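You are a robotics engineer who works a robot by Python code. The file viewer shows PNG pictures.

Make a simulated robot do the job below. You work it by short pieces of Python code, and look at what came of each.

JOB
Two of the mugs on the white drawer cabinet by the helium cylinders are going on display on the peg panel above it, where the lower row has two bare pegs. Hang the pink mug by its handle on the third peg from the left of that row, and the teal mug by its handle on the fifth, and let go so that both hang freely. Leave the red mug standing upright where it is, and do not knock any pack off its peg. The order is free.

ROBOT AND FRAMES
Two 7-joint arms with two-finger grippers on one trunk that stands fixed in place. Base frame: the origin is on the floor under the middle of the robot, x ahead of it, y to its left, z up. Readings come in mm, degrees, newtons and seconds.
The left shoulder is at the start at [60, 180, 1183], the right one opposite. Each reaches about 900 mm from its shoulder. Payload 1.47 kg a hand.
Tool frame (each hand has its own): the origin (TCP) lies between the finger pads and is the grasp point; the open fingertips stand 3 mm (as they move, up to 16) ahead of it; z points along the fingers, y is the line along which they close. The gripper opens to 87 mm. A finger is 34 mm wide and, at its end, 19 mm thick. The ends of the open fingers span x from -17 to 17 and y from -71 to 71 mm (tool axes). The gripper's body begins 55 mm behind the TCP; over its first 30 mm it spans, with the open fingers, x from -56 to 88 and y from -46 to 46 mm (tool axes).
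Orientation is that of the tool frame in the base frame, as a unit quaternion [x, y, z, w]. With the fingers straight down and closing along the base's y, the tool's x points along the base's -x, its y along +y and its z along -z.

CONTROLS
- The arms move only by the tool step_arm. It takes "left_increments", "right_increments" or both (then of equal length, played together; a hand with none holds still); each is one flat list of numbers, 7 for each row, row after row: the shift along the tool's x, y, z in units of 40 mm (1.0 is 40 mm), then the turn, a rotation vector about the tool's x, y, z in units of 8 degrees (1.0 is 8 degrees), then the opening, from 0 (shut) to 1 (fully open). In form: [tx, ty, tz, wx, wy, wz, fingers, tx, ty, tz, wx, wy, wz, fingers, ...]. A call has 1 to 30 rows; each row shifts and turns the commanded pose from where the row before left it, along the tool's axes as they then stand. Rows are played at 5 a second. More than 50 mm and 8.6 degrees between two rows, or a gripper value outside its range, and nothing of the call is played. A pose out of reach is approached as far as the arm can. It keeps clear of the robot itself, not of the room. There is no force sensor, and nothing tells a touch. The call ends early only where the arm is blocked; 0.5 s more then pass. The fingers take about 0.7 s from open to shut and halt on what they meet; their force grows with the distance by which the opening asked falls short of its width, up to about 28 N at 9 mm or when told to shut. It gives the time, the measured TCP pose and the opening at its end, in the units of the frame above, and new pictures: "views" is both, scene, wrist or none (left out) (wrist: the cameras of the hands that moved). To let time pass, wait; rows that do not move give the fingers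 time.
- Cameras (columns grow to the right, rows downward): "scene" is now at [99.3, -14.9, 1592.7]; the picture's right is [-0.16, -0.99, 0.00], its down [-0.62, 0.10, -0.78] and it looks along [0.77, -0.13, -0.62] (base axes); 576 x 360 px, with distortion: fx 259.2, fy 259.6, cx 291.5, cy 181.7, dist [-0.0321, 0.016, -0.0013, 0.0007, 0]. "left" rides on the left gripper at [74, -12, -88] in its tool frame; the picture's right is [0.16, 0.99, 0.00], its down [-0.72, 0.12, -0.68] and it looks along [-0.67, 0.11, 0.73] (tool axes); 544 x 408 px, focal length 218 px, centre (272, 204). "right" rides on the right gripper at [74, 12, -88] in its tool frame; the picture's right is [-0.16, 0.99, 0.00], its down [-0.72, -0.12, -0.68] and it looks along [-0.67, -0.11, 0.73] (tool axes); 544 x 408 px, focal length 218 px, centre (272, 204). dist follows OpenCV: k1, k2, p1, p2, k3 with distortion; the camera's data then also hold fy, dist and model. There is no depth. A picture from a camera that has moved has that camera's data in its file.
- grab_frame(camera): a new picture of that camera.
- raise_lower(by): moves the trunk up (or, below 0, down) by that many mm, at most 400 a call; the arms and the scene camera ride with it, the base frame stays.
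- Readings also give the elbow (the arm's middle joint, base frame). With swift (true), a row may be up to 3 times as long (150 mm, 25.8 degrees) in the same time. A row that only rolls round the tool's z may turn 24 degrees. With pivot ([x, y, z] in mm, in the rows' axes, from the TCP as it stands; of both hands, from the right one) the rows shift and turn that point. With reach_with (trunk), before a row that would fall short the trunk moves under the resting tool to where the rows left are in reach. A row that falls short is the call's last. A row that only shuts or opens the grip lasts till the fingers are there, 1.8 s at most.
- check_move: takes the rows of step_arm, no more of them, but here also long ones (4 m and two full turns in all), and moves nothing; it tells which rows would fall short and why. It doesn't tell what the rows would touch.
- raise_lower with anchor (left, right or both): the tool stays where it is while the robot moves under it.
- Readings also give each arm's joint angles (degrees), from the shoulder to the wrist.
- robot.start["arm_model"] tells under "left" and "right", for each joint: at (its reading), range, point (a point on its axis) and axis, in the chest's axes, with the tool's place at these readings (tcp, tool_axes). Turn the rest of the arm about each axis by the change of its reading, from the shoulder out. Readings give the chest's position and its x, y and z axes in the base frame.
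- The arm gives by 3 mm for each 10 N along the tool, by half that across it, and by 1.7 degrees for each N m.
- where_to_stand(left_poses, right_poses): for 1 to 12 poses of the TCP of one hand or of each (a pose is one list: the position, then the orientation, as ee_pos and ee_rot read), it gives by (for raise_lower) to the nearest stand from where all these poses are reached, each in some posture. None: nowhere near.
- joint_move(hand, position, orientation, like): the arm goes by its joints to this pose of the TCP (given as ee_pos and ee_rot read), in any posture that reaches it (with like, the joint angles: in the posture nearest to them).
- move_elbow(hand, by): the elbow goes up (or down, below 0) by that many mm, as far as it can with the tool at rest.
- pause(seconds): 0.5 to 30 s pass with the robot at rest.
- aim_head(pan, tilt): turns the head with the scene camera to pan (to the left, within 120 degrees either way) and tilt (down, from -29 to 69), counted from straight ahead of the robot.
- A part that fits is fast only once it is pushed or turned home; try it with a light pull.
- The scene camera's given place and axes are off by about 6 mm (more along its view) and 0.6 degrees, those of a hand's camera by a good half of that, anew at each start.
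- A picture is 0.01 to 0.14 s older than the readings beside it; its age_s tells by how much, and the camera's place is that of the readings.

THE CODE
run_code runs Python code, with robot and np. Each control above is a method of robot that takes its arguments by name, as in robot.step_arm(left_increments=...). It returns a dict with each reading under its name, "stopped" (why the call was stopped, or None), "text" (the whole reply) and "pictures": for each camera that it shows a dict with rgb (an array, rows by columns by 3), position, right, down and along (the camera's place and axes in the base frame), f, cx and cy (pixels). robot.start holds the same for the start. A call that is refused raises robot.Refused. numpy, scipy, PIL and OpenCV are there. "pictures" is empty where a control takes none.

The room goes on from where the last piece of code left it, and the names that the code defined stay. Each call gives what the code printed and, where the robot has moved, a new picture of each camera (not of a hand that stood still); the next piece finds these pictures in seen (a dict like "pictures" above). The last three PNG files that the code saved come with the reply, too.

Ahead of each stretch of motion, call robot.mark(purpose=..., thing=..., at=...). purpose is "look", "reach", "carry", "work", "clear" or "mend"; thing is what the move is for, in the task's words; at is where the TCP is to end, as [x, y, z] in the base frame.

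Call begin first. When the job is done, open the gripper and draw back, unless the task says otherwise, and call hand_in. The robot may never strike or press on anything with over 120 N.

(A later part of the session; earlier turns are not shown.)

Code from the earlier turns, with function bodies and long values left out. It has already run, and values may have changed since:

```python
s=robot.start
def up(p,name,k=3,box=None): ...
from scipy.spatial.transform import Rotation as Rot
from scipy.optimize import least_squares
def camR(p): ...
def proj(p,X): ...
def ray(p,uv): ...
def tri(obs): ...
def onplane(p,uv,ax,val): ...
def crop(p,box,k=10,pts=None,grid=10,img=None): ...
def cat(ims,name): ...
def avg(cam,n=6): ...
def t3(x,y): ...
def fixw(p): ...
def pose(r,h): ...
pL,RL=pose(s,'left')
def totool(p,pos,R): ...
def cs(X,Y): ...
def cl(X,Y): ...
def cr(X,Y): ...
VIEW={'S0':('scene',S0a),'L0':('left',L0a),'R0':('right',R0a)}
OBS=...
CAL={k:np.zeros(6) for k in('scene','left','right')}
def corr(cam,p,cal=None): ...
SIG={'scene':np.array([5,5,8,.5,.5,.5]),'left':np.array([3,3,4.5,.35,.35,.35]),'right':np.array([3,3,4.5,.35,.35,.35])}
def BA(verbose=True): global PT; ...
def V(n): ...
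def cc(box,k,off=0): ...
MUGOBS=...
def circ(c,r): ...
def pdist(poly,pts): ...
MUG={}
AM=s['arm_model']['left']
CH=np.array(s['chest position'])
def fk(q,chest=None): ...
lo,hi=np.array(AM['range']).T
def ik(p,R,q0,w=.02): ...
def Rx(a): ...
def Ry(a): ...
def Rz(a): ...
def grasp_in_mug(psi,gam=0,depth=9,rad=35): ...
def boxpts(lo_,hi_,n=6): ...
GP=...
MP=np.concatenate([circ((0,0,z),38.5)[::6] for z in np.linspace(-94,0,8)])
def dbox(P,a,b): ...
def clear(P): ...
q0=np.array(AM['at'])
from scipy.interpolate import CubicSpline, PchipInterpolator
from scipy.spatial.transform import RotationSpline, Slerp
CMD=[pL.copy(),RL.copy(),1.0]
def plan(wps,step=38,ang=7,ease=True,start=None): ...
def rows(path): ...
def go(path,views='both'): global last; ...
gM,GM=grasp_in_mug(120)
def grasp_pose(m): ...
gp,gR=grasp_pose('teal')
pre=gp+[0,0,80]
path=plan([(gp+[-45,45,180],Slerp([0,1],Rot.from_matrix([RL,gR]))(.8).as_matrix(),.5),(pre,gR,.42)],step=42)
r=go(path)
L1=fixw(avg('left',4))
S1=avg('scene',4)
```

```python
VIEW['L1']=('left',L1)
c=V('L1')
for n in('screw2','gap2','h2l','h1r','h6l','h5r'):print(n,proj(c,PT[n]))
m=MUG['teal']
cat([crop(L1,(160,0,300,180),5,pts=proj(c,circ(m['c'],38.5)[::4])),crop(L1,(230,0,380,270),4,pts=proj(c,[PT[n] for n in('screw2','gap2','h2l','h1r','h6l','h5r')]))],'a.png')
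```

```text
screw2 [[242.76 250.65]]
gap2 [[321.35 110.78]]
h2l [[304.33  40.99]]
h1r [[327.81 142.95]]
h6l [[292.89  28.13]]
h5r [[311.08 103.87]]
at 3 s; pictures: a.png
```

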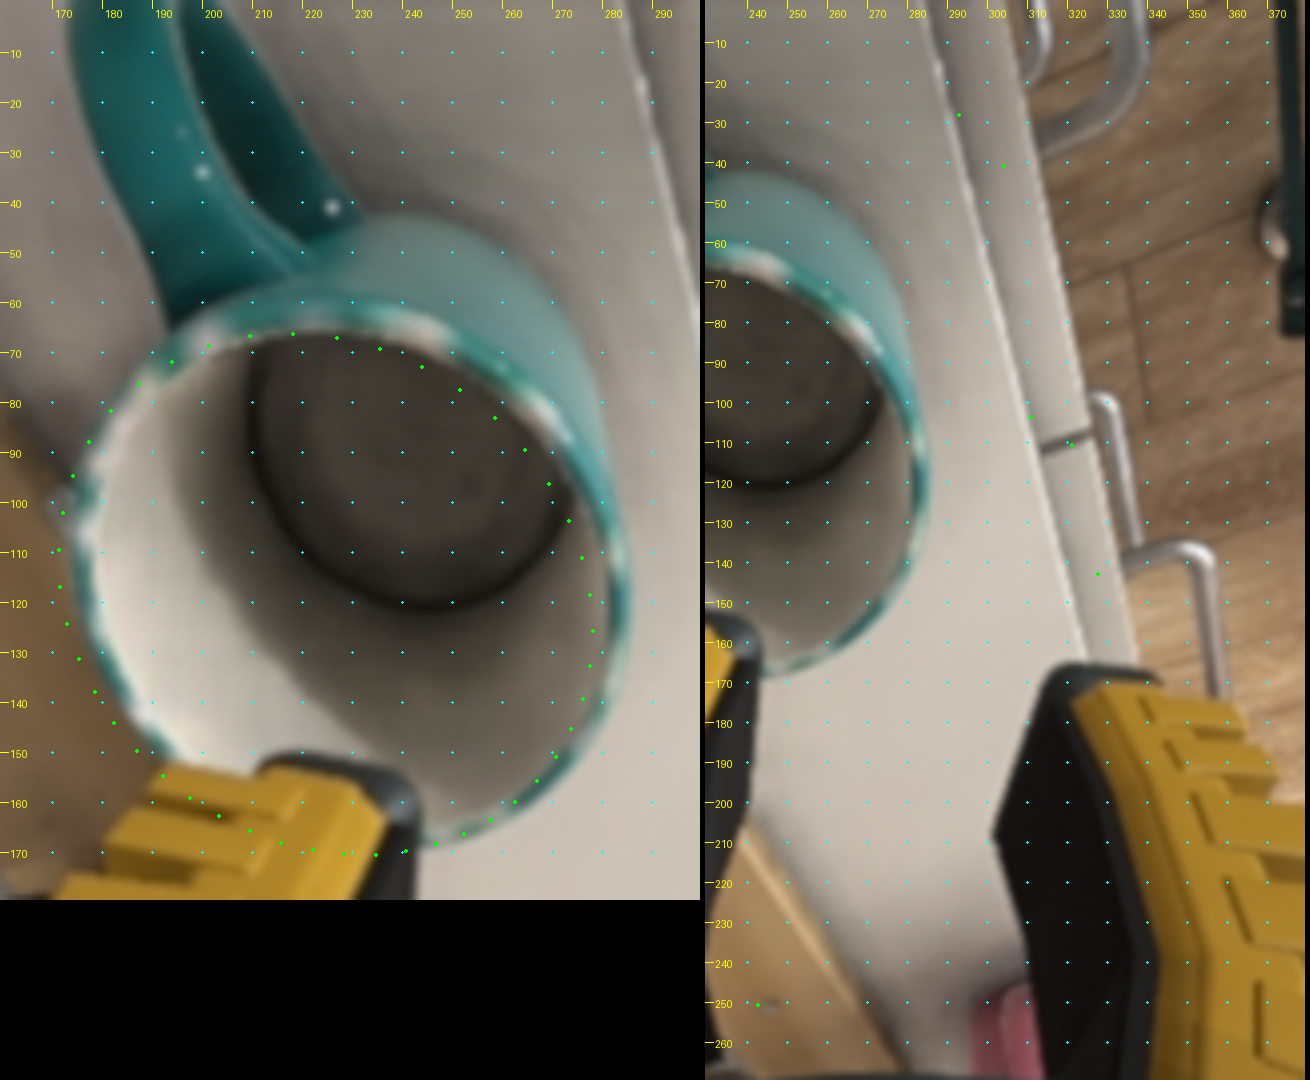

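```python
c1=cc((160,0),5);c2=cc((230,0),4,705)
OBS['screw2']['L1']=c2(770,1007);OBS['gap2']['L1']=c2(1090,433)
MUGOBS['teal']['rim']['L1']=[c1(*q) for q in[(82,535),(100,450),(150,380),(205,335),(270,315),(350,312),(430,330),(500,367),(565,435),(605,510),(622,590),(605,700),(560,775),(490,828),(440,842),(160,745),(125,690),(95,620)]]
MUGOBS['teal']['base']['L1']=[c1(*q) for q in[(370,218),(420,214),(480,232),(535,275)]]
for m in MUG:MUG[m].update(zb=999.,rb=37.)
def BA2(verbose=True):
    global PT,DV
    names=list(OBS);cams=list(CAL);views=list(VIEW);ms=list(MUG)
    X0=[tri([(V(v),uv) for v,uv in OBS[n].items()])[0] for n in names]
    nv=len(views);o1=18+6*nv;o2=o1+6*len(ms)
    def f(x,det=False):
        r=[];D={};X=x[o2:].reshape(-1,3)
        for j,v in enumerate(views):
            cam,p=VIEW[v];i=cams.index(cam);dv=x[18+6*j:24+6*j]
            q=corr(cam,p,{cam:x[6*i:6*i+6]+dv});r.append(dv/(np.array([.6,.6,.6,.12,.12,.12])*(.3 if cam=='scene' else 1)))
            idx=[i for i,n in enumerate(names) if v in OBS[n]]
            if idx:
                e=proj(q,X[idx])-np.array([OBS[names[i]][v] for i in idx]);r.append(e.ravel()/.4)
                for i,ee in zip(idx,e):D.setdefault(names[i],{})[v]=ee.round(1).tolist()
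            for k,m in enumerate(ms):
                y=x[o1+6*k:o1+6*k+6];o=MUGOBS[m]
                if v in o['rim']:r.append(pdist(proj(q,circ(y[:3],y[3])),o['rim'][v])/.7)
                if v in o['base']:r.append(pdist(proj(q,circ([y[0],y[1],y[4]],y[5])),o['base'][v])/1.)
        if det:return D
        return np.concatenate(r+[x[6*i:6*i+6]/SIG[c] for i,c in enumerate(cams)])
    x0=np.r_[np.concatenate([CAL[c] for c in cams]),np.zeros(6*nv),np.concatenate([np.r_[MUG[m]['c'],MUG[m]['r'],MUG[m]['zb'],MUG[m]['rb']] for m in ms]),np.ravel(X0)]
    o=least_squares(f,x0,loss='soft_l1',f_scale=2,x_scale='jac',max_nfev=25)
    sd=np.sqrt(np.diag(np.linalg.inv(o.jac.T@o.jac)))
    for i,c in enumerate(cams):CAL[c]=o.x[6*i:6*i+6];print(c,CAL[c],'sd',sd[6*i:6*i+6])
    for k,m in enumerate(ms):
        y=o.x[o1+6*k:o1+6*k+6];MUG[m].update(c=y[:3],r=y[3],zb=y[4],rb=y[5]);print(m,y,sd[o1+6*k:o1+6*k+6])
    PT={n:o.x[o2+3*i:o2+3+3*i] for i,n in enumerate(names)};D=f(o.x,True)
    for i,n in enumerate(names):
        if verbose is True or n in verbose:print(n,PT[n].round(1),sd[o2+3*i:o2+3+3*i].round(1),D[n])
BA2(['screw2','gap2','peg5tip','blueros','star','cabFL','cabFR'])
def handprof(m,az,v,pts=None):
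    x=MUG[m]['c'];az=np.radians(az);d=np.array([np.cos(az),np.sin(az),0]);n=np.array([-d[1],d[0],0]);c=V(v);out=[]
    for uv in (MUGOBS[m]['hand'][v] if pts is None else pts):
        w=ray(c,uv);t=(x-c['position'])@n/(w@n);X=c['position']+t*w-x;out.append([X@d,X[2]])
    return np.array(out)
hp=[c1(*q) for q in[(120,10),(135,90),(165,170),(215,255)]];hq=[c1(*q) for q in[(230,70),(275,150),(315,215)]]
for az in(-96,-93,-90,-87,-84):print(az,handprof('teal',az,'L1',hp).round().tolist(),handprof('teal',az,'L1',hq).round().tolist(),handprof('teal',az,'S0').round().tolist())
```

```text
scene [ 4.08 -0.98  0.86  0.75 -0.13 -0.01] sd [2.59 2.86 2.92 0.25 0.2  0.22]
left [-1.15 -0.49  1.82 -0.44  0.38 -0.13] sd [1.89 2.11 2.56 0.23 0.2  0.22]
right [-0.71  0.58 -1.01  0.45  0.    0.03] sd [2.21 2.2  3.02 0.24 0.2  0.23]
pink [ 592.18  186.99 1096.73   38.08 1006.86   38.79] [2.51 1.88 4.   0.49 6.75 3.02]
teal [ 590.76 -130.8  1095.45   37.92 1004.8    37.46] [1.75 1.75 3.23 0.41 4.1  0.92]
screw2 [ 702.6  109.2 1018. ] [2.1 1.9 3.8] {'S0': [0.1, -0.2], 'L0': [0.2, -0.0], 'L1': [0.1, -0.1]}
gap2 [513.6 -69.3 976.8] [1.9 1.8 3.7] {'S0': [0.4, 0.5], 'L0': [-0.2, 0.2], 'R0': [0.1, 0.0], 'L1': [-0.0, 0.2]}
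cabFR [ 524.9 -564.8 1003.9] [4.9 6.7 8.3] {'S0': [-0.1, -0.0], 'R0': [-0.1, -0.1]}
cabFL [535.1 426.6 998.7] [3.5 3.9 5.6] {'S0': [-0.2, -0.0], 'L0': [-0.4, 1.0], 'R0': [-0.0, -0.9]}
peg5tip [ 782.7 -196.3 1335. ] [5.5 3.1 4.2] {'S0': [-0.1, 0.7], 'L0': [-0.1, 0.4]}
blueros [ 815.6 -321.6 1239. ] [5.8 4.1 4.9] {'S0': [-0.1, 0.2], 'L0': [-0.1, 0.2]}
star [ 823.  -196.3 1456.7] [6.1 3.3 3.7] {'S0': [0.0, -0.4], 'L0': [0.0, -0.2]}
-96 [[67.0, -3.0], [60.0, 3.0], [53.0, 4.0], [45.0, -2.0]] [[61.0, -43.0], [51.0, -53.0], [42.0, -65.0]] [[42.0, -15.0], [53.0, -9.0], [64.0, -14.0], [69.0, -30.0], [65.0, -48.0], [55.0, -66.0], [45.0, -75.0]]
-93 [[68.0, -15.0], [61.0, -8.0], [53.0, -5.0], [44.0, -10.0]] [[61.0, -57.0], [51.0, -65.0], [41.0, -76.0]] [[43.0, -18.0], [53.0, -11.0], [65.0, -18.0], [70.0, -34.0], [66.0, -52.0], [56.0, -69.0], [45.0, -78.0]]
-90 [[69.0, -28.0], [61.0, -19.0], [54.0, -15.0], [44.0, -18.0]] [[62.0, -71.0], [51.0, -78.0], [41.0, -86.0]] [[44.0, -20.0], [54.0, -14.0], [66.0, -22.0], [71.0, -38.0], [67.0, -56.0], [57.0, -73.0], [46.0, -81.0]]
-87 [[71.0, -42.0], [62.0, -30.0], [54.0, -24.0], [44.0, -26.0]] [[63.0, -86.0], [51.0, -90.0], [41.0, -97.0]] [[44.0, -22.0], [55.0, -17.0], [67.0, -25.0], [73.0, -42.0], [69.0, -60.0], [58.0, -76.0], [47.0, -83.0]]
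-84 [[73.0, -56.0], [64.0, -42.0], [55.0, -34.0], [44.0, -34.0]] [[64.0, -102.0], [52.0, -103.0], [40.0, -107.0]] [[45.0, -25.0], [57.0, -20.0], [69.0, -29.0], [75.0, -47.0], [70.0, -64.0], [60.0, -80.0], [48.0, -86.0]]
at 3 s; pictures: none, as the robot has not moved
```

```python
MUG['teal']['az']=-90.5
gM,GM=grasp_in_mug(120,depth=12,rad=35.5)
gp,gR=grasp_pose('teal');print(gp)
robot.mark(purpose='reach',thing='teal mug',at=[float(x) for x in gp])
gc=gp+[0,-1,.5]
path=plan([(gc+[0,0,38],gR,.42),(gc,gR,.42)],step=30)
path+=[(gc,gR,0.)]
r=go(path)
L2=fixw(avg('left',4));r2=r
crop(L2,(0,0,544,300),3,grid=20,pts=proj(corr('left',L2),circ(MUG['teal']['c'],38)[::3])).save('a.png')
```

```text
[ 560.17 -112.78 1083.45]
stopped None t 5.4 pos [ 560.2 -112.3 1084.5] err [0.03 1.48 0.55] [0.   0.   0.09] open 0.0 q [-35.7, 53.5, -6.8, 79.1, -13.6, 58.9, 98.8] elbow [318.1, 76.6, 1418.5] chest [29.3, 0.3, 1183.5]
at 5 s; pictures: scene, left, a.png
```

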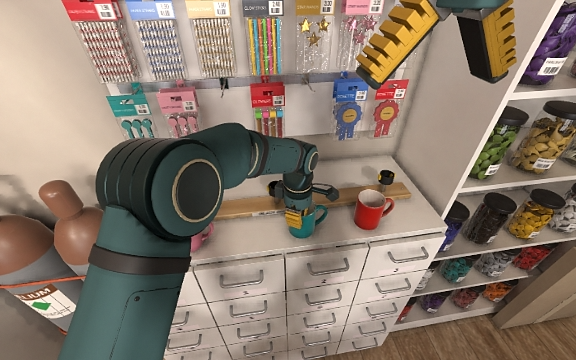

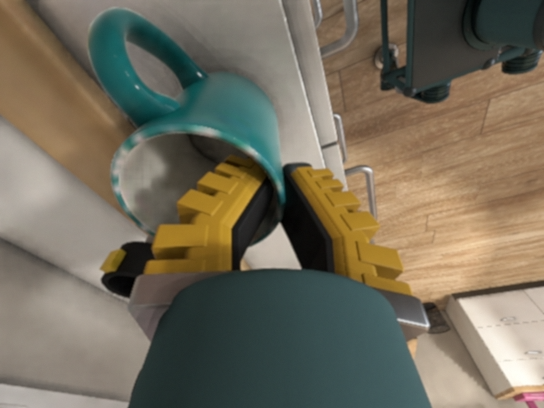

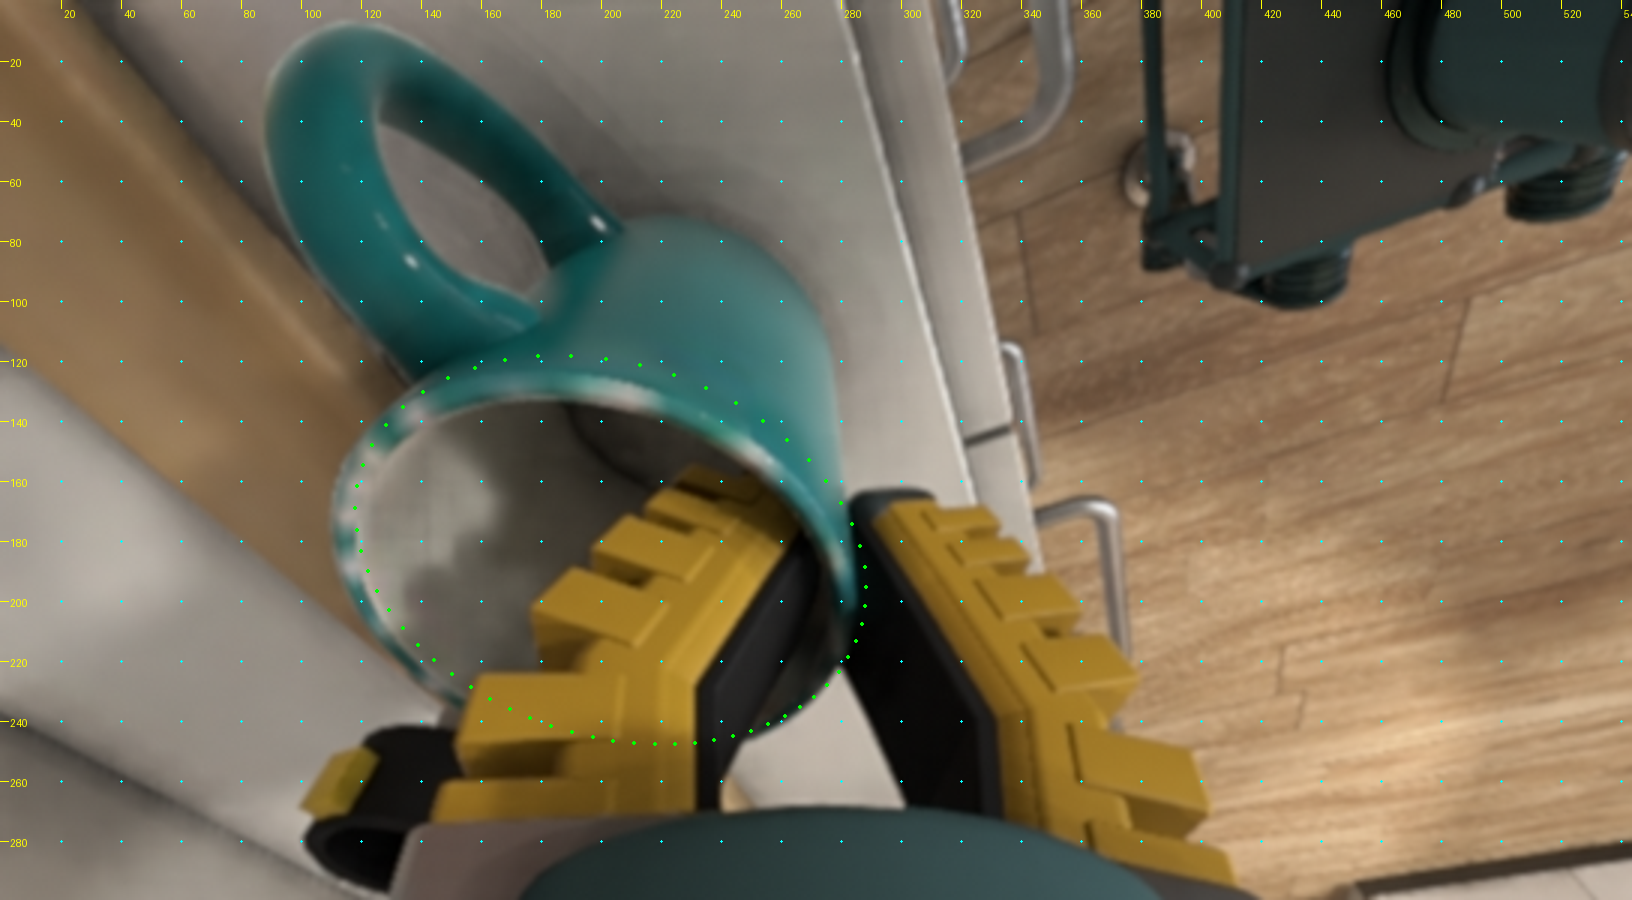

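```python
VIEW['L2']=('left',L2)
p2,R2=pose(r2,'left');ct=totool(V('L2'),p2,R2);print(ct['position'])
for n,q in dict(tipnear=(852,497),tipfar=(840,665)).items():print(n,[onplane(ct,t3(*q),1,y).round(1) for y in(1,2,3,4)])
for n,q in dict(obend=(985,715),otip=(852,510),ibend=(712,690),imid=(810,555),o2=(1000,815)).items():print(n,[onplane(ct,t3(*q),0,x).round(1) for x in(17,12)])
crop(L2,(190,130,360,280),8,grid=10,img=255*(L2['rgb']/255)**.55).save('a.png')
print(r2['text'])
```

```text
[ 71.83 -15.72 -87.73]
tipnear [array([ 5.,  1., 20.]), array([ 1. ,  2. , 26.4]), array([-3. ,  3. , 32.9]), array([-7. ,  4. , 39.3])]
tipfar [array([-12.2,   1. ,  -8.3]), array([-17.2,   2. ,  -3.5]), array([-22.2,   3. ,   1.3]), array([-27.3,   4. ,   6. ])]
obend [array([ 17. ,  11.7, -41.2]), array([ 12. ,  14.2, -36.9])]
otip [array([17. , -2.1, -3.1]), array([12. , -0.9,  4.7])]
ibend [array([ 17. , -18.9, -41.5]), array([ 12. , -19.2, -37.3])]
imid [array([ 17. ,  -8.5, -15.7]), array([12. , -7.9, -9.1])]
o2 [array([ 17. ,  10.7, -53.7]), array([ 12. ,  13.2, -50.6])]
clock: 5.4
left_ee_pos: [560.2, -112.3, 1084.5]
left_ee_rot: [-0.497, 0.868, 0.0, 0.0]
left_opening: 0.0
left_joint angles: [-35.7, 53.5, -6.8, 79.1, -13.6, 58.9, 98.8]
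left_elbow: [318.1, 76.6, 1418.5]
right_ee_pos: [337.8, -202.6, 1511.6]
right_ee_rot: [0.0, 1.0, 0.0, 0.0]
right_opening: 86.6
right_joint angles: [9.5, -5.9, 34.0, 78.4, -16.4, 114.0, 18.5]
right_elbow: [59.5, -286.4, 1531.6]
left joints allow a turn about the tool's z of: [300.0, -120.0]
trunk travel left (down, up): [-182.0, 48.0]
chest position: [29.3, 0.3, 1183.5]
chest axes: [[1.0, 0.0, 0.0002], [0.0, 1.0, 0.0], [-0.0002, 0.0, 1.0]]
head pan, tilt: [-9.4, 38.6]
at 5 s; pictures: a.png
```

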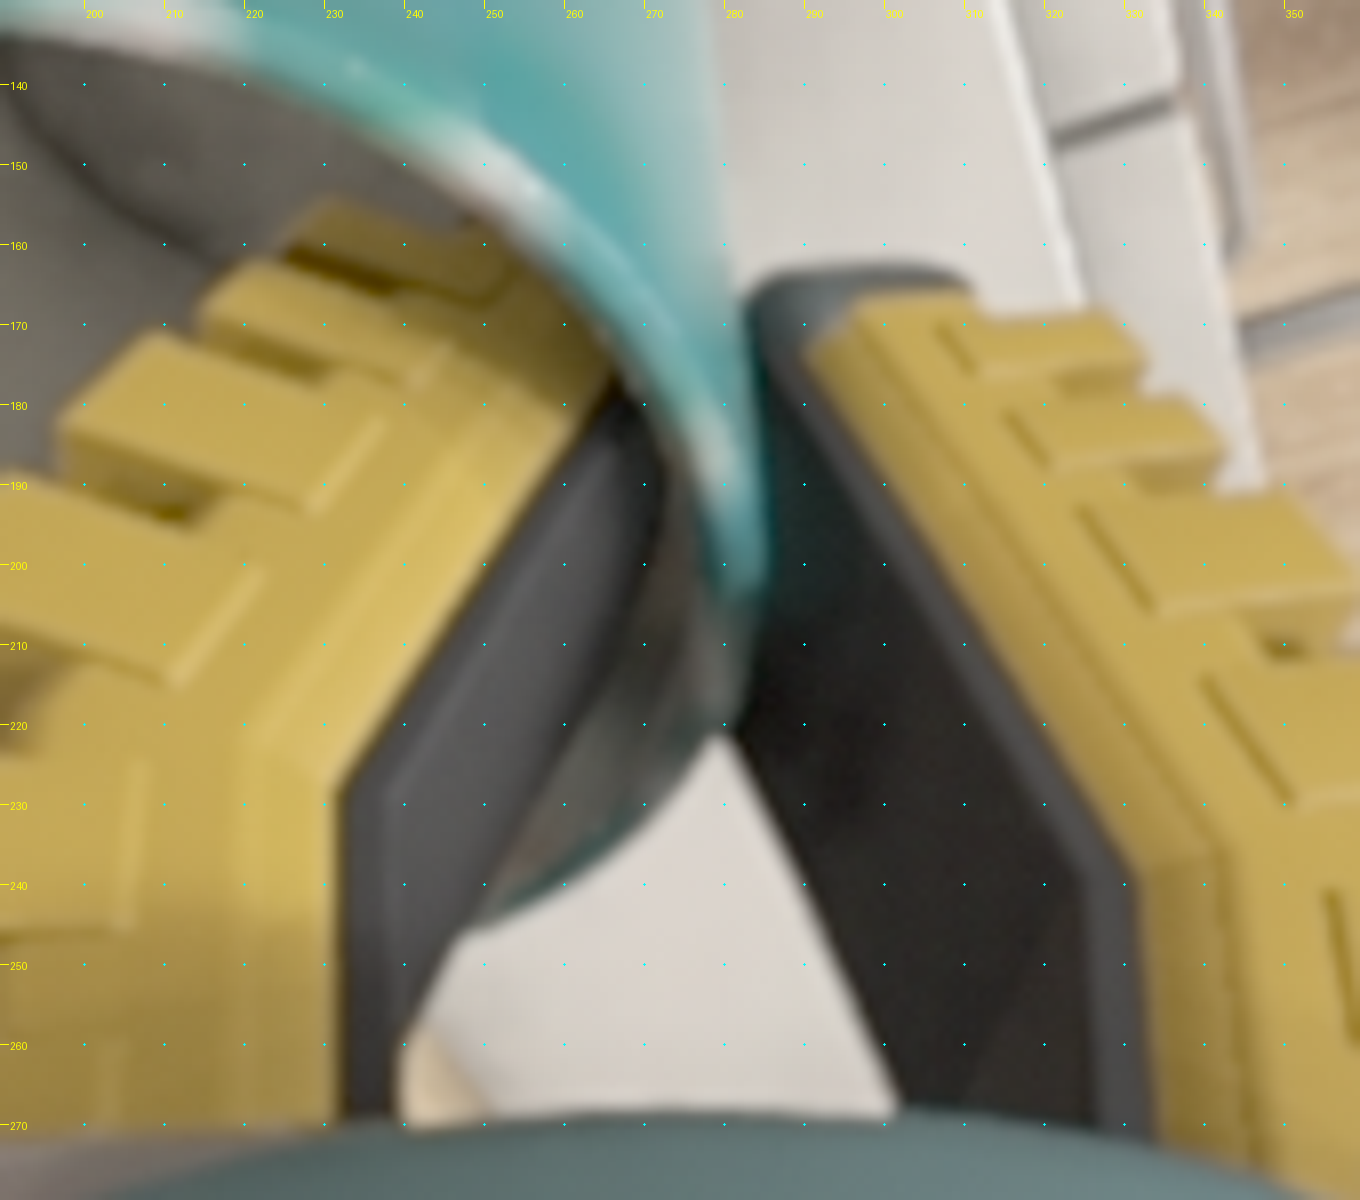

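```python
robot.mark(purpose='carry',thing='teal mug',at=[770.,-165.,1265.])
r=go([(gc+[0,0,8],gR,0.),(gc+[0,0,22],gR,0.),(gc+[0,0,32],gR,0.)])
L3=fixw(avg('left',4));r3=r;S3=avg('scene',4)
cat([crop(L2,(70,0,360,280),3,grid=20),crop(L3,(70,0,360,280),3,grid=20)],'a.png')
crop(S3,(260,150,360,250),8).save('b.png')
```

```text
stopped None t 6.4 pos [ 559.7 -113.6 1116.5] err [-0.47  0.18  0.55] [0.14 0.21 0.09] open 0.0 q [-36.6, 51.5, -6.8, 77.2, -13.1, 63.2, 98.6] elbow [308.0, 78.0, 1428.9] chest [29.5, 0.4, 1183.5]
at 6 s; pictures: scene, left, a.png, b.png
```

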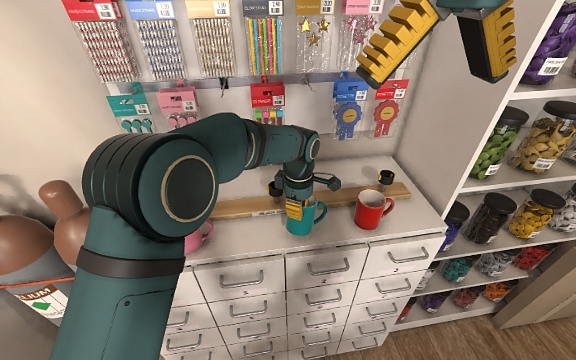

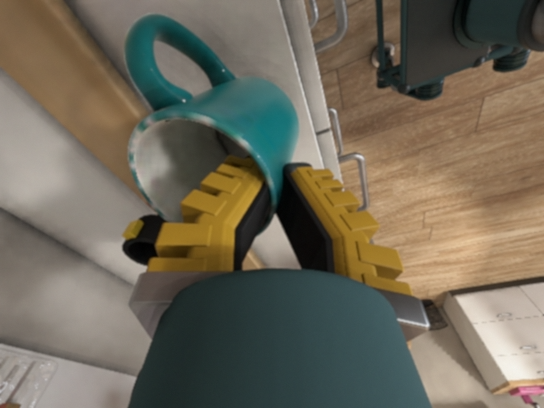

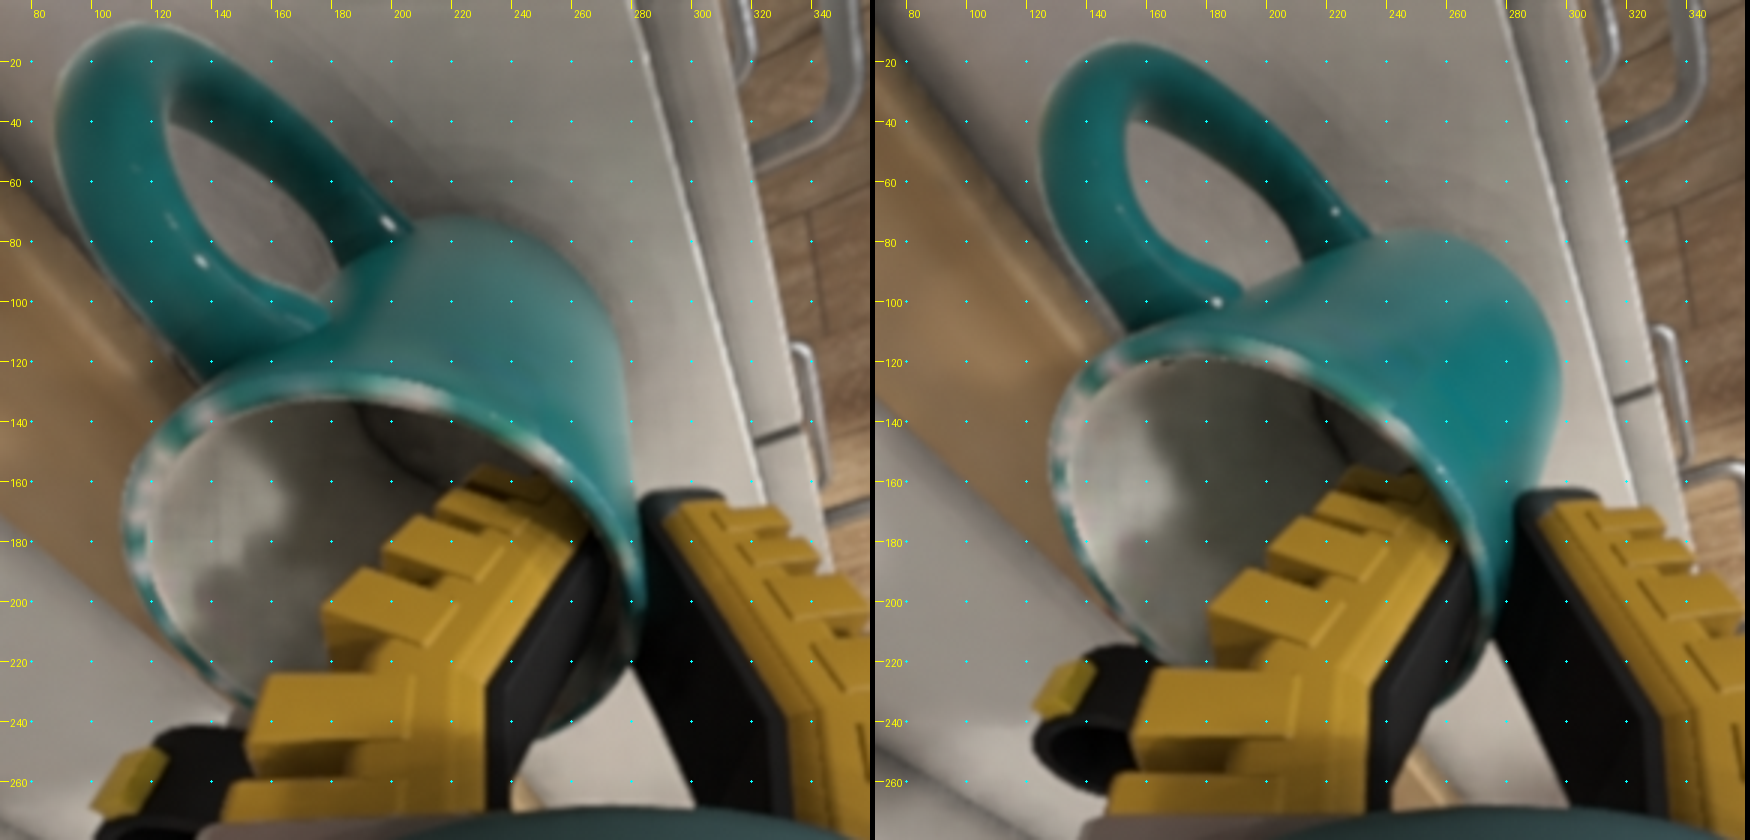

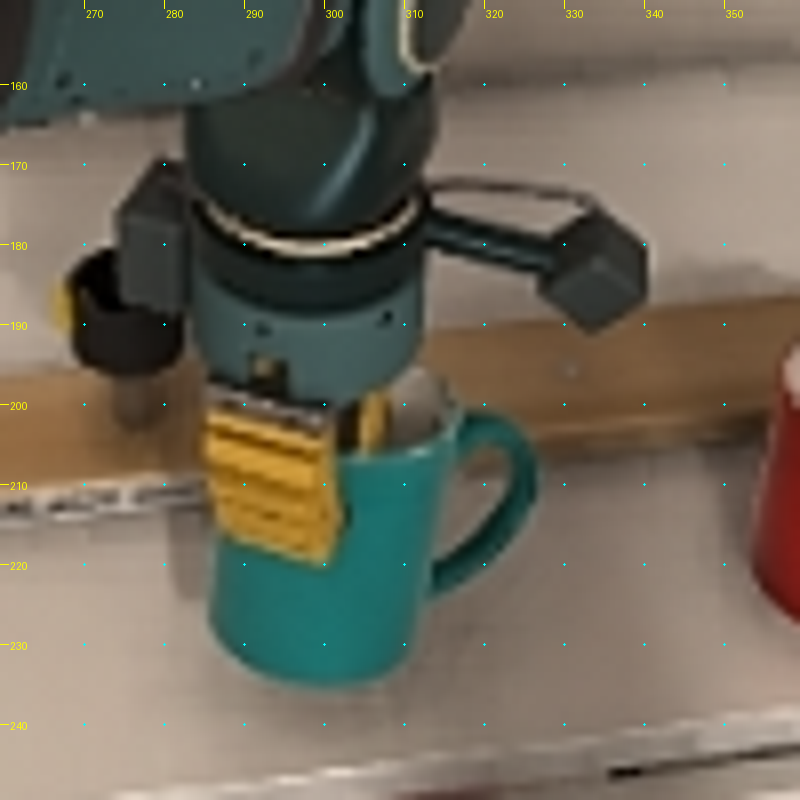

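```python
def hline(sh,n=40):
    k=np.array(sh['k']);t=np.r_[0,np.cumsum(np.linalg.norm(np.diff(k,axis=0),axis=1))];q=CubicSpline(t,k)(np.linspace(0,t[-1],n))
    return np.c_[np.zeros(n),-q[:,0],q[:,1]]
def raysm(cam,pts,c,R):
    return R.T@(cam['position']-c),np.array([ray(cam,u) for u in pts])@R
def d_handle(o,D,sh):
    sc=np.array([sh['b']/sh['w'],1,1]);o=o*sc;D=D*sc;D=D/np.linalg.norm(D,axis=1)[:,None];H=hline(sh,60)-o
    out=[]
    for d in D:
        Pp=H-np.outer(H@d,d);out.append(pdist(Pp,[np.zeros(3)])[0]-sh['b'])
    return np.array(out)
def d_body(o,D,sh):
    t0=-(o-[0,0,-45])@D.T;P=o+(t0[:,None]+np.arange(-70,70,.5))[...,None]*D[:,None]
    f=sh['f'];a=np.hypot(P[...,0],P[...,1])-(sh['R']-f);b=np.abs(P[...,2]+sh['h']/2)-(sh['h']/2-f)
    return (np.hypot(np.maximum(a,0),np.maximum(b,0))+np.minimum(np.maximum(a,b),0)-f).min(1)
def mres(cam,ob,c,R,sh):
    r=[];dist=np.linalg.norm(cam['position']-c);sg=.3+dist/cam['f']*.5
    if 'hs' in ob:r.append(d_handle(*raysm(cam,ob['hs'],c,R),sh)/sg)
    if 'hc' in ob:r.append(pdist(proj(cam,c+hline(sh)@R.T),ob['hc'])/.7)
    if 'bs' in ob:r.append(d_body(*raysm(cam,ob['bs'],c,R),sh)/sg)
    if 'rim' in ob:r.append(pdist(proj(cam,c+circ((0,0,0),sh['r'])@R.T),ob['rim'])/(1. if dist<300 else .7))
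    return np.concatenate(r)
def wire(c,R,sh): return c+np.r_[hline(sh),circ((0,0,0),sh['r'])[::3],circ((0,0,-sh['h']+3),sh['R']-1)[::3]]@R.T
a2=cc((70,0),3);a3=cc((70,0),3,875);b3=cc((260,150),8)
M_=lambda f,l:[f(*q) for q in l]
TO={'L2':dict(hs=M_(a2,[(195,380),(150,335),(110,285),(75,215),(56,130),(65,80),(100,38),(140,22),(190,35),(250,78),(310,128),(360,178),(412,232),(178,170),(205,220),(245,268),(200,135),(250,165),(300,210),(333,260)]),
 rim=M_(a2,[(135,530),(150,470),(205,412),(270,390),(340,385),(420,395),(500,428),(570,475),(620,545),(637,600),(150,590),(190,660)]),bs=M_(a2,[(440,215),(500,222),(560,258),(605,320),(622,380),(632,480),(345,268)])),
'L3':dict(hs=M_(a3,[(1125,330),(1085,275),(1052,210),(1039,150),(1050,95),(1085,55),(1125,41),(1180,55),(1250,105),(1310,165),(1370,235),(1127,140),(1130,180),(1155,225),(1200,260),(1160,130),(1220,165),(1275,210),(1302,258)]),
 rim=M_(a3,[(1058,470),(1075,405),(1120,362),(1200,347),(1290,362),(1380,410),(1440,470),(1478,545),(1490,605),(1080,550),(1130,630)]),bs=M_(a3,[(1420,230),(1480,250),(1535,300),(1562,380),(1548,450),(1250,283),(1300,260)])),
'S3':dict(hc=M_(b3,[(470,435),(500,428),(520,455),(522,500),(490,550),(445,580)]),bs=M_(b3,[(210,610),(240,660),(330,689),(400,665),(420,620),(445,500)]),rim=M_(b3,[(370,457),(420,447),(455,425)]))}
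for v in('S0','L0','R0'):TO[v]=dict(hc=MUGOBS['teal']['hand'][v],rim=MUGOBS['teal']['rim'][v],bs=MUGOBS['teal']['base'][v])
TO['L1']=dict(rim=MUGOBS['teal']['rim']['L1'],bs=MUGOBS['teal']['base']['L1'],hs=M_(c1,[(68,40),(85,130),(120,210),(160,290),(245,10),(300,100),(355,195)]))
VIEW['L3']=('left',L3);VIEW['S3']=('scene',S3)
K0=np.array([[37,-19],[46,-16],[57,-15],[67,-23],[71,-38],[67,-56],[57,-72],[46,-80],[37,-83.]])
Tn=np.gradient(K0,axis=0);Nn=np.c_[-Tn[:,1],Tn[:,0]];Nn/=np.linalg.norm(Nn,axis=1)[:,None]
def unsh(x): return dict(k=K0+Nn*x[:9,None],b=x[9],w=x[10],r=x[11],R=x[12],h=x[13],f=6.)
def rv(x):return Rot.from_rotvec(np.radians(x)).as_matrix()
def f(x):
    sh=unsh(x);r=[x[:9]/6,np.diff(x[:9],2)/2]
    for v in('S0','L0','R0','L1'):r.append(mres(V(v),TO[v],x[15:18],Rz(x[14]),sh))
    r.append(mres(V('L2'),TO['L2'],np.r_[x[18:20],x[17]+x[20]],rv(x[21:24]),sh));r+=[x[20:21]/1,x[21:23]/1.5]
    for v in('L3','S3'):r.append(mres(V(v),TO[v],x[24:27],rv(x[27:30]),sh))
    return np.concatenate(r)
c0=MUG['teal']['c'];x0=np.r_[np.zeros(9),5,6.5,38,39.5,92,0,c0,c0[:2],0,0,0,0,c0+[0,0,20],-7,-12,0]
o=least_squares(f,x0,loss='soft_l1',max_nfev=30);x=o.x;SH={'teal':unsh(x)};print(SH,np.sqrt(np.mean(o.fun**2)));print(x[14:18],x[18:24],x[24:30])
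c3,Rm3=x[24:27],rv(x[27:30]);p3,R3=pose(r3,'left');inh=(R3.T@(c3-p3),R3.T@Rm3)
print('in hand',inh[0],np.degrees(Rot.from_matrix(inh[1]@GM).as_rotvec()))
print('lowest',(c3+circ((0,0,-x[13]),35)@Rm3.T)[:,2].min(),'table',x[17]-x[13],'TCP in mug',Rm3.T@(p3-c3))
cat([crop(L3,(70,0,360,280),3,grid=0,pts=proj(V('L3'),wire(c3,Rm3,SH['teal']))),crop(S3,(260,150,360,250),8,grid=0,pts=proj(V('S3'),wire(c3,Rm3,SH['teal'])))],'a.png')
```

```text
{'teal': {'k': array([[ 37.03, -19.09],
       [ 46.11, -16.56],
       [ 56.99, -15.02],
       [ 68.54, -22.06],
       [ 74.4 , -38.  ],
       [ 69.37, -56.97],
       [ 58.43, -73.25],
       [ 46.46, -80.84],
       [ 36.99, -82.98]]), 'b': np.float64(0.0955904418734432), 'w': np.float64(11.719545214879615), 'r': np.float64(37.92204035077155), 'R': np.float64(38.17454170930228), 'h': np.float64(93.43517205192838), 'f': 6.0}} 0.6013097303451772
[   1.59  590.82 -130.78 1095.11] [ 594.76 -128.83    0.49   -0.24   -0.78   -6.61] [ 594.79 -131.65 1116.38    7.7    10.4     3.89]
in hand [ -2.2  -39.4   -0.05] [-12.6  -1.4  -4.3]
lowest 1017.4771964048376 table 1001.6705426847922 TCP in mug [-33.03  19.8   -8.64]
at 6 s; pictures: a.png
```

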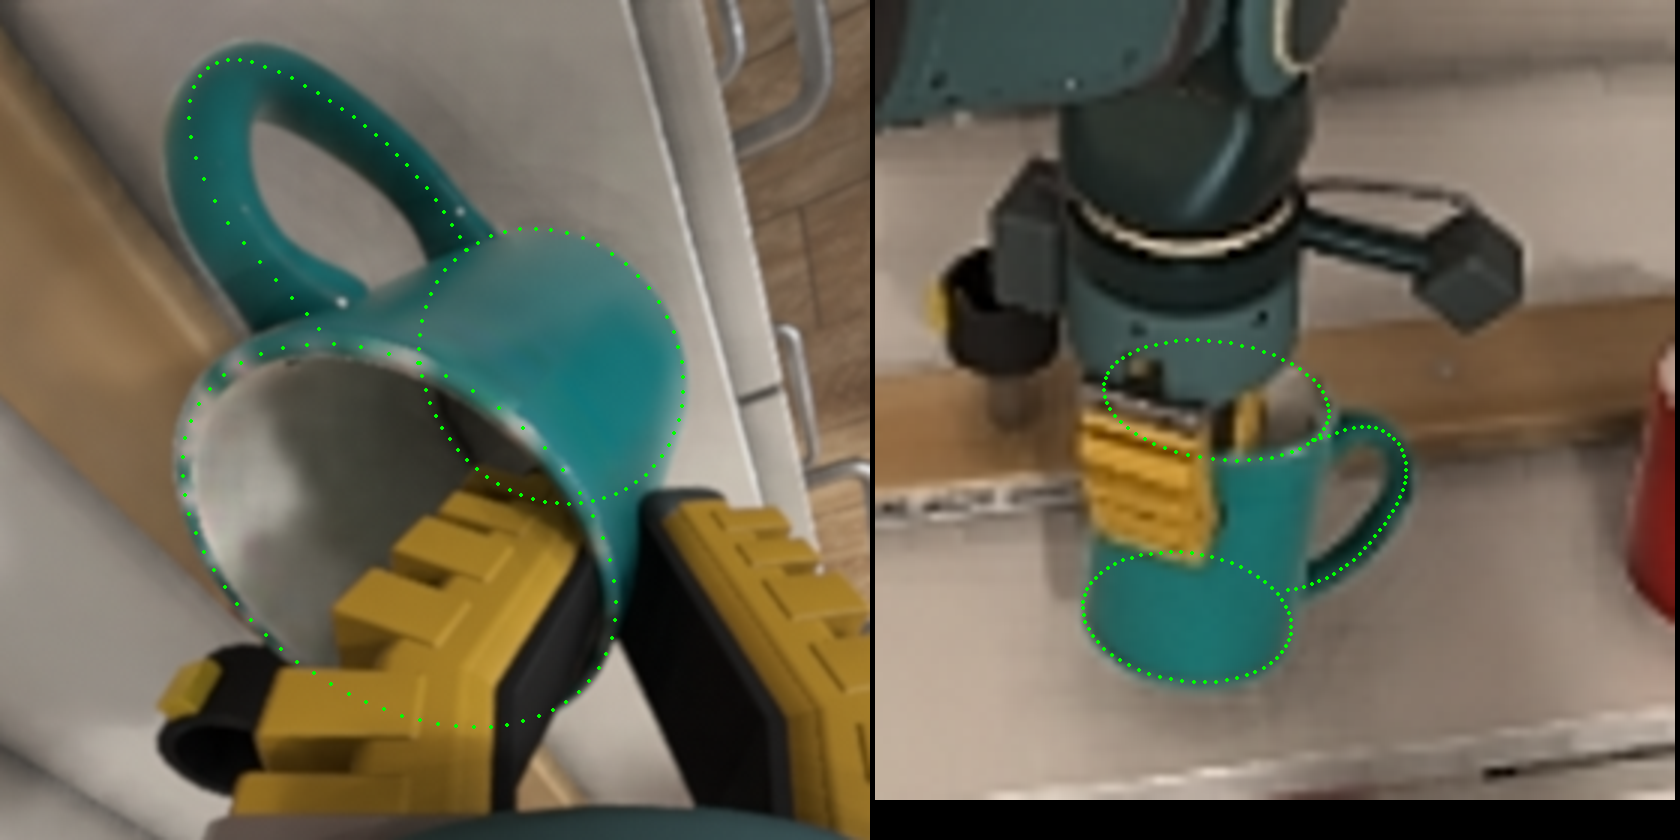

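```python
def d_handle(o,D,sh):
    sc=np.array([sh['b']/sh['w'],1,1]);o=o*sc;D=D*sc;D=D/np.linalg.norm(D,axis=1)[:,None];H=hline(sh,60)-o
    return np.array([(pdist(H-np.outer(H@d,d),[np.zeros(3)])[0]/sh['b']-1)*5.5 for d in D])
g=lambda x:np.r_[f(x),(x[9]-4.8)/.5,(x[10]-6.5)/1.5]
o=least_squares(g,x0,loss='soft_l1',max_nfev=30);x=o.x;SH={'teal':unsh(x)};print(SH,np.sqrt(np.mean(o.fun**2)));print(x[14:18],x[18:24],x[24:30])
c3,Rm3=x[24:27],rv(x[27:30]);p3,R3=pose(r3,'left');inh=(R3.T@(c3-p3),R3.T@Rm3)
print('in hand',inh[0],np.degrees(Rot.from_matrix(inh[1]@GM).as_rotvec()))
print('lowest',(c3+circ((0,0,-x[13]),35)@Rm3.T)[:,2].min(),'table',x[17]-x[13],'TCP in mug',Rm3.T@(p3-c3))
GP=np.r_[np.concatenate([circ((0,0,z),40)[::8] for z in range(-230,-54,12)]),boxpts((-58,-25,-110),(-30,25,-60)),boxpts((58,-40,-120),(105,12,-72)),boxpts((-17,-48,-60),(17,48,-30))]
HOLE=np.array([0,-53,-42.])
def tool_for(inh,Rm,mpt,at):
    c=np.array(at)-Rm@mpt;T=Rm@inh[1].T;return c-T@inh[0],T,c
for phi,de,ep in[(77,30,10),(77,22,10),(77,18,10),(72,22,10),(77,22,0),(82,22,10),(77,22,15)]:
    Rm=Rz(de)@Ry(ep)@Rx(-phi);t,T,c=tool_for(inh,Rm,np.array([0,-63,-38]),[815,0,0])
    print((phi,de,ep),'grip',{k:round(v) for k,v in clear(t+GP@T.T).items()},'mug',{k:round(v) for k,v in clear(c+MP@Rm.T).items()},'z',T[:,2],'g',T.T@[0,0,-1])
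    q,e=ik(t+[0,-195,1333],T,np.array(r3['left_joint angles']));print('    ',q.round(0),round(e,1),fk(q)[2][3].round(0))
```

```text
{'teal': {'k': array([[ 35.87, -15.6 ],
       [ 45.71, -14.56],
       [ 56.88, -15.36],
       [ 66.08, -23.56],
       [ 71.45, -38.  ],
       [ 67.27, -56.11],
       [ 56.61, -71.66],
       [ 45.43, -78.96],
       [ 36.65, -81.94]]), 'b': np.float64(4.399647340429263), 'w': np.float64(7.660748732969896), 'r': np.float64(37.89105671886429), 'R': np.float64(38.28782367999201), 'h': np.float64(93.64714926179265), 'f': 6.0}} 0.765320362685047
[  -0.29  590.74 -130.85 1095.49] [ 594.73 -128.85    0.26   -0.16   -0.91    3.45] [ 594.88 -131.63 1116.14    7.9    10.29    3.92]
in hand [ -2.26 -39.47   0.19] [-12.61  -1.62  -4.33]
lowest 1017.0245578375792 table 1001.8392807615545 TCP in mug [-33.16  19.82  -8.42]
(77, 30, 10) grip {'pegL': 56, 'packL': 45, 'packR': 143, 'up': 89} mug {'pegL': 74, 'packL': 18, 'packR': 21, 'up': 62} z [ 0.62 -0.77 -0.11] g [-0.89  0.43  0.11]
     [-29.  55. -13.  70. 115.  32.  22.] 0.1 [ 342.  103. 1403.]
(77, 22, 10) grip {'pegL': 42, 'packL': 34, 'packR': 148, 'up': 83} mug {'pegL': 74, 'packL': 17, 'packR': 24, 'up': 61} z [ 0.51 -0.85 -0.11] g [-0.89  0.43  0.11]
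     [ 6. 69. 57. 64. -1. 11. 85.] 0.0 [ 408.  224. 1287.]
(77, 18, 10) grip {'pegL': 36, 'packL': 29, 'packR': 150, 'up': 81} mug {'pegL': 75, 'packL': 17, 'packR': 25, 'up': 60} z [ 0.45 -0.89 -0.11] g [-0.89  0.43  0.11]
     [ 6. 69. 56. 60.  7. 19. 77.] 0.0 [ 409.  220. 1285.]
(72, 22, 10) grip {'pegL': 36, 'packL': 35, 'packR': 152, 'up': 77} mug {'pegL': 70, 'packL': 12, 'packR': 27, 'up': 57} z [ 0.49 -0.85 -0.2 ] g [-0.88  0.44  0.2 ]
     [ 3. 64. 48. 62.  6. 16. 85.] 0.0 [ 398.  216. 1318.]
(77, 22, 0) grip {'pegL': 40, 'packL': 25, 'packR': 147, 'up': 83} mug {'pegL': 70, 'packL': 12, 'packR': 25, 'up': 60} z [ 0.53 -0.85 -0.08] g [-0.81  0.58  0.08]
     [ 7. 72. 61. 62. -7. 11. 77.] 0.0 [ 413.  224. 1267.]
(82, 22, 10) grip {'pegL': 49, 'packL': 34, 'packR': 144, 'up': 89} mug {'pegL': 78, 'packL': 22, 'packR': 20, 'up': 64} z [ 0.52 -0.85 -0.03] g [-0.9   0.42  0.03]
     [ 9. 75. 66. 65. -8.  8. 84.] 0.0 [ 416.  227. 1253.]
(77, 22, 15) grip {'pegL': 43, 'packL': 39, 'packR': 149, 'up': 83} mug {'pegL': 76, 'packL': 19, 'packR': 23, 'up': 61} z [ 0.5  -0.86 -0.12] g [-0.93  0.36  0.12]
     [ 5. 67. 55. 65.  3. 12. 88.] 0.0 [ 405.  223. 1297.]
at 6 s; pictures: none, as the robot has not moved
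```

```python
PEG={'teal':np.array([782.7,-196.3,1335.])}
RmH=Rz(18)@Ry(10)@Rx(-75)
t1,T1,_=tool_for(inh,RmH,HOLE,PEG['teal']+[-75,0,8]);print(t1)
sl=Slerp([0,1],Rot.from_matrix([CMD[1],T1]))
full=plan([(CMD[0]+(t1-CMD[0])*[.35,.3,.55],sl(.42).as_matrix(),0.),(t1,T1,0.)],step=30,ang=6.5)
print(len(full));print(robot.check_move(left_increments=rows(full))['text'])
mid=full[len(full)*6//10-1];print(mid[0])
half=plan([(CMD[0]+(mid[0]-CMD[0])*[.4,.35,.55],Slerp([0,1],Rot.from_matrix([CMD[1],mid[1]]))(.42).as_matrix(),0.),mid],step=30,ang=6.5)
robot.mark(purpose='carry',thing='teal mug',at=[float(v) for v in tool_for(inh,RmH,np.array([0,-63,-38]),[815,-196,1332])[0]])
r=go(half)
L4=fixw(avg('left',4));r4=r;S4=avg('scene',4)
p4,R4=pose(r4,'left')
crop(L4,(0,0,400,408),3,grid=20,pts=proj(corr('left',L4),np.r_[wire(p4+R4@inh[0],R4@inh[1],SH['teal']),[PEG['teal']]])).save('a.png')
```

```text
[ 650.62 -160.93 1288.05]
16
every row is in reach
[ 605.35 -134.84 1235.24]
stopped None t 8.9 pos [ 604.1 -133.4 1236.2] err [-1.25  1.44  0.96] [0.1  0.02 0.22] open 0.0 q [-16.8, 37.9, 12.2, 86.2, 15.3, 33.8, 86.3] elbow [299.0, 194.4, 1458.8] chest [29.7, 0.2, 1183.5]
at 9 s; pictures: scene, left, a.png
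```

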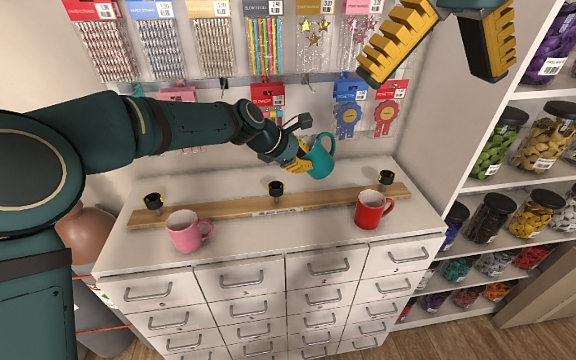

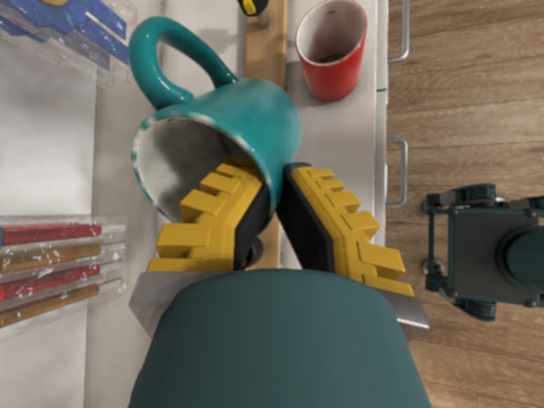

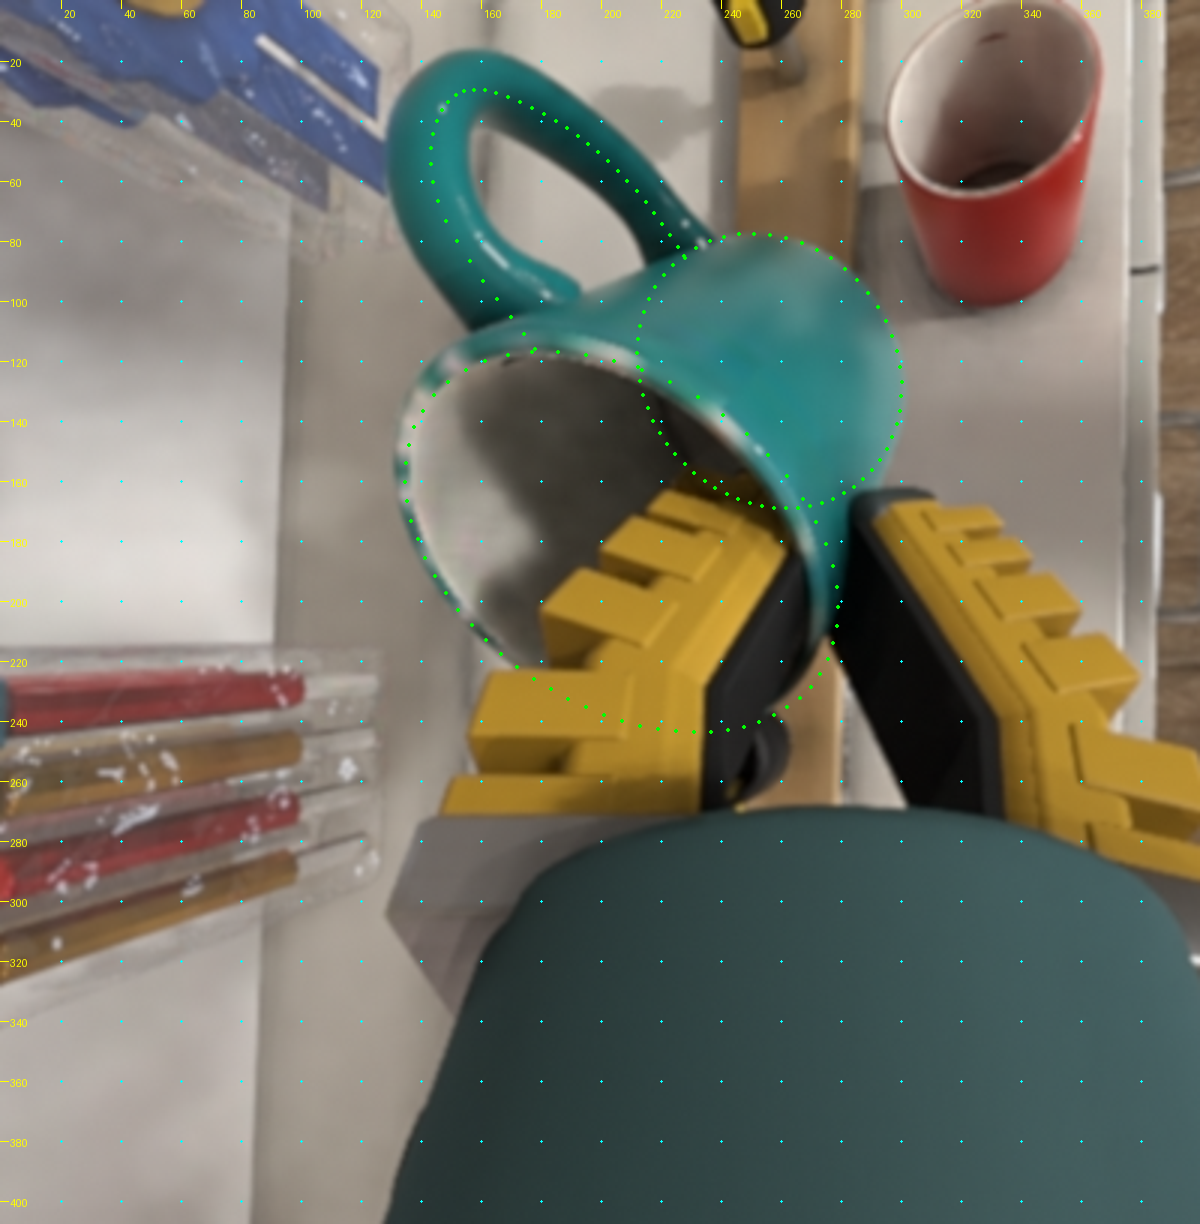

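```python
t1,T1,_=tool_for(inh,RmH,HOLE,PEG['teal']+[-60,0,5]);print(t1)
path=plan([(t1,T1,0.)],step=28,ang=6.5)
print(robot.check_move(left_increments=rows(path))['text'])
r=go(path)
L5=fixw(avg('left',4));r5=r;S5=avg('scene',4)
p5,R5=pose(r5,'left');W=np.r_[wire(p5+R5@inh[0],R5@inh[1],SH['teal']),[PEG['teal']]]
crop(L5,(0,0,360,280),4,grid=10,pts=proj(corr('left',L5),W)).save('a.png')
crop(S5,(265,65,365,165),9,grid=10,pts=proj(corr('scene',S5),W)).save('b.png')
```

```text
[ 665.62 -160.93 1285.05]
every row is in reach
stopped None t 11.0 pos [ 666.8 -158.5 1285.5] err [1.18 2.43 0.45] [ 0.23 -0.11  0.  ] open 0.0 q [11.5, 55.5, 55.1, 86.1, 34.6, 6.2, 57.7] elbow [370.4, 272.6, 1345.6] chest [29.8, 0.3, 1183.5]
at 11 s; pictures: scene, left, a.png, b.png
```

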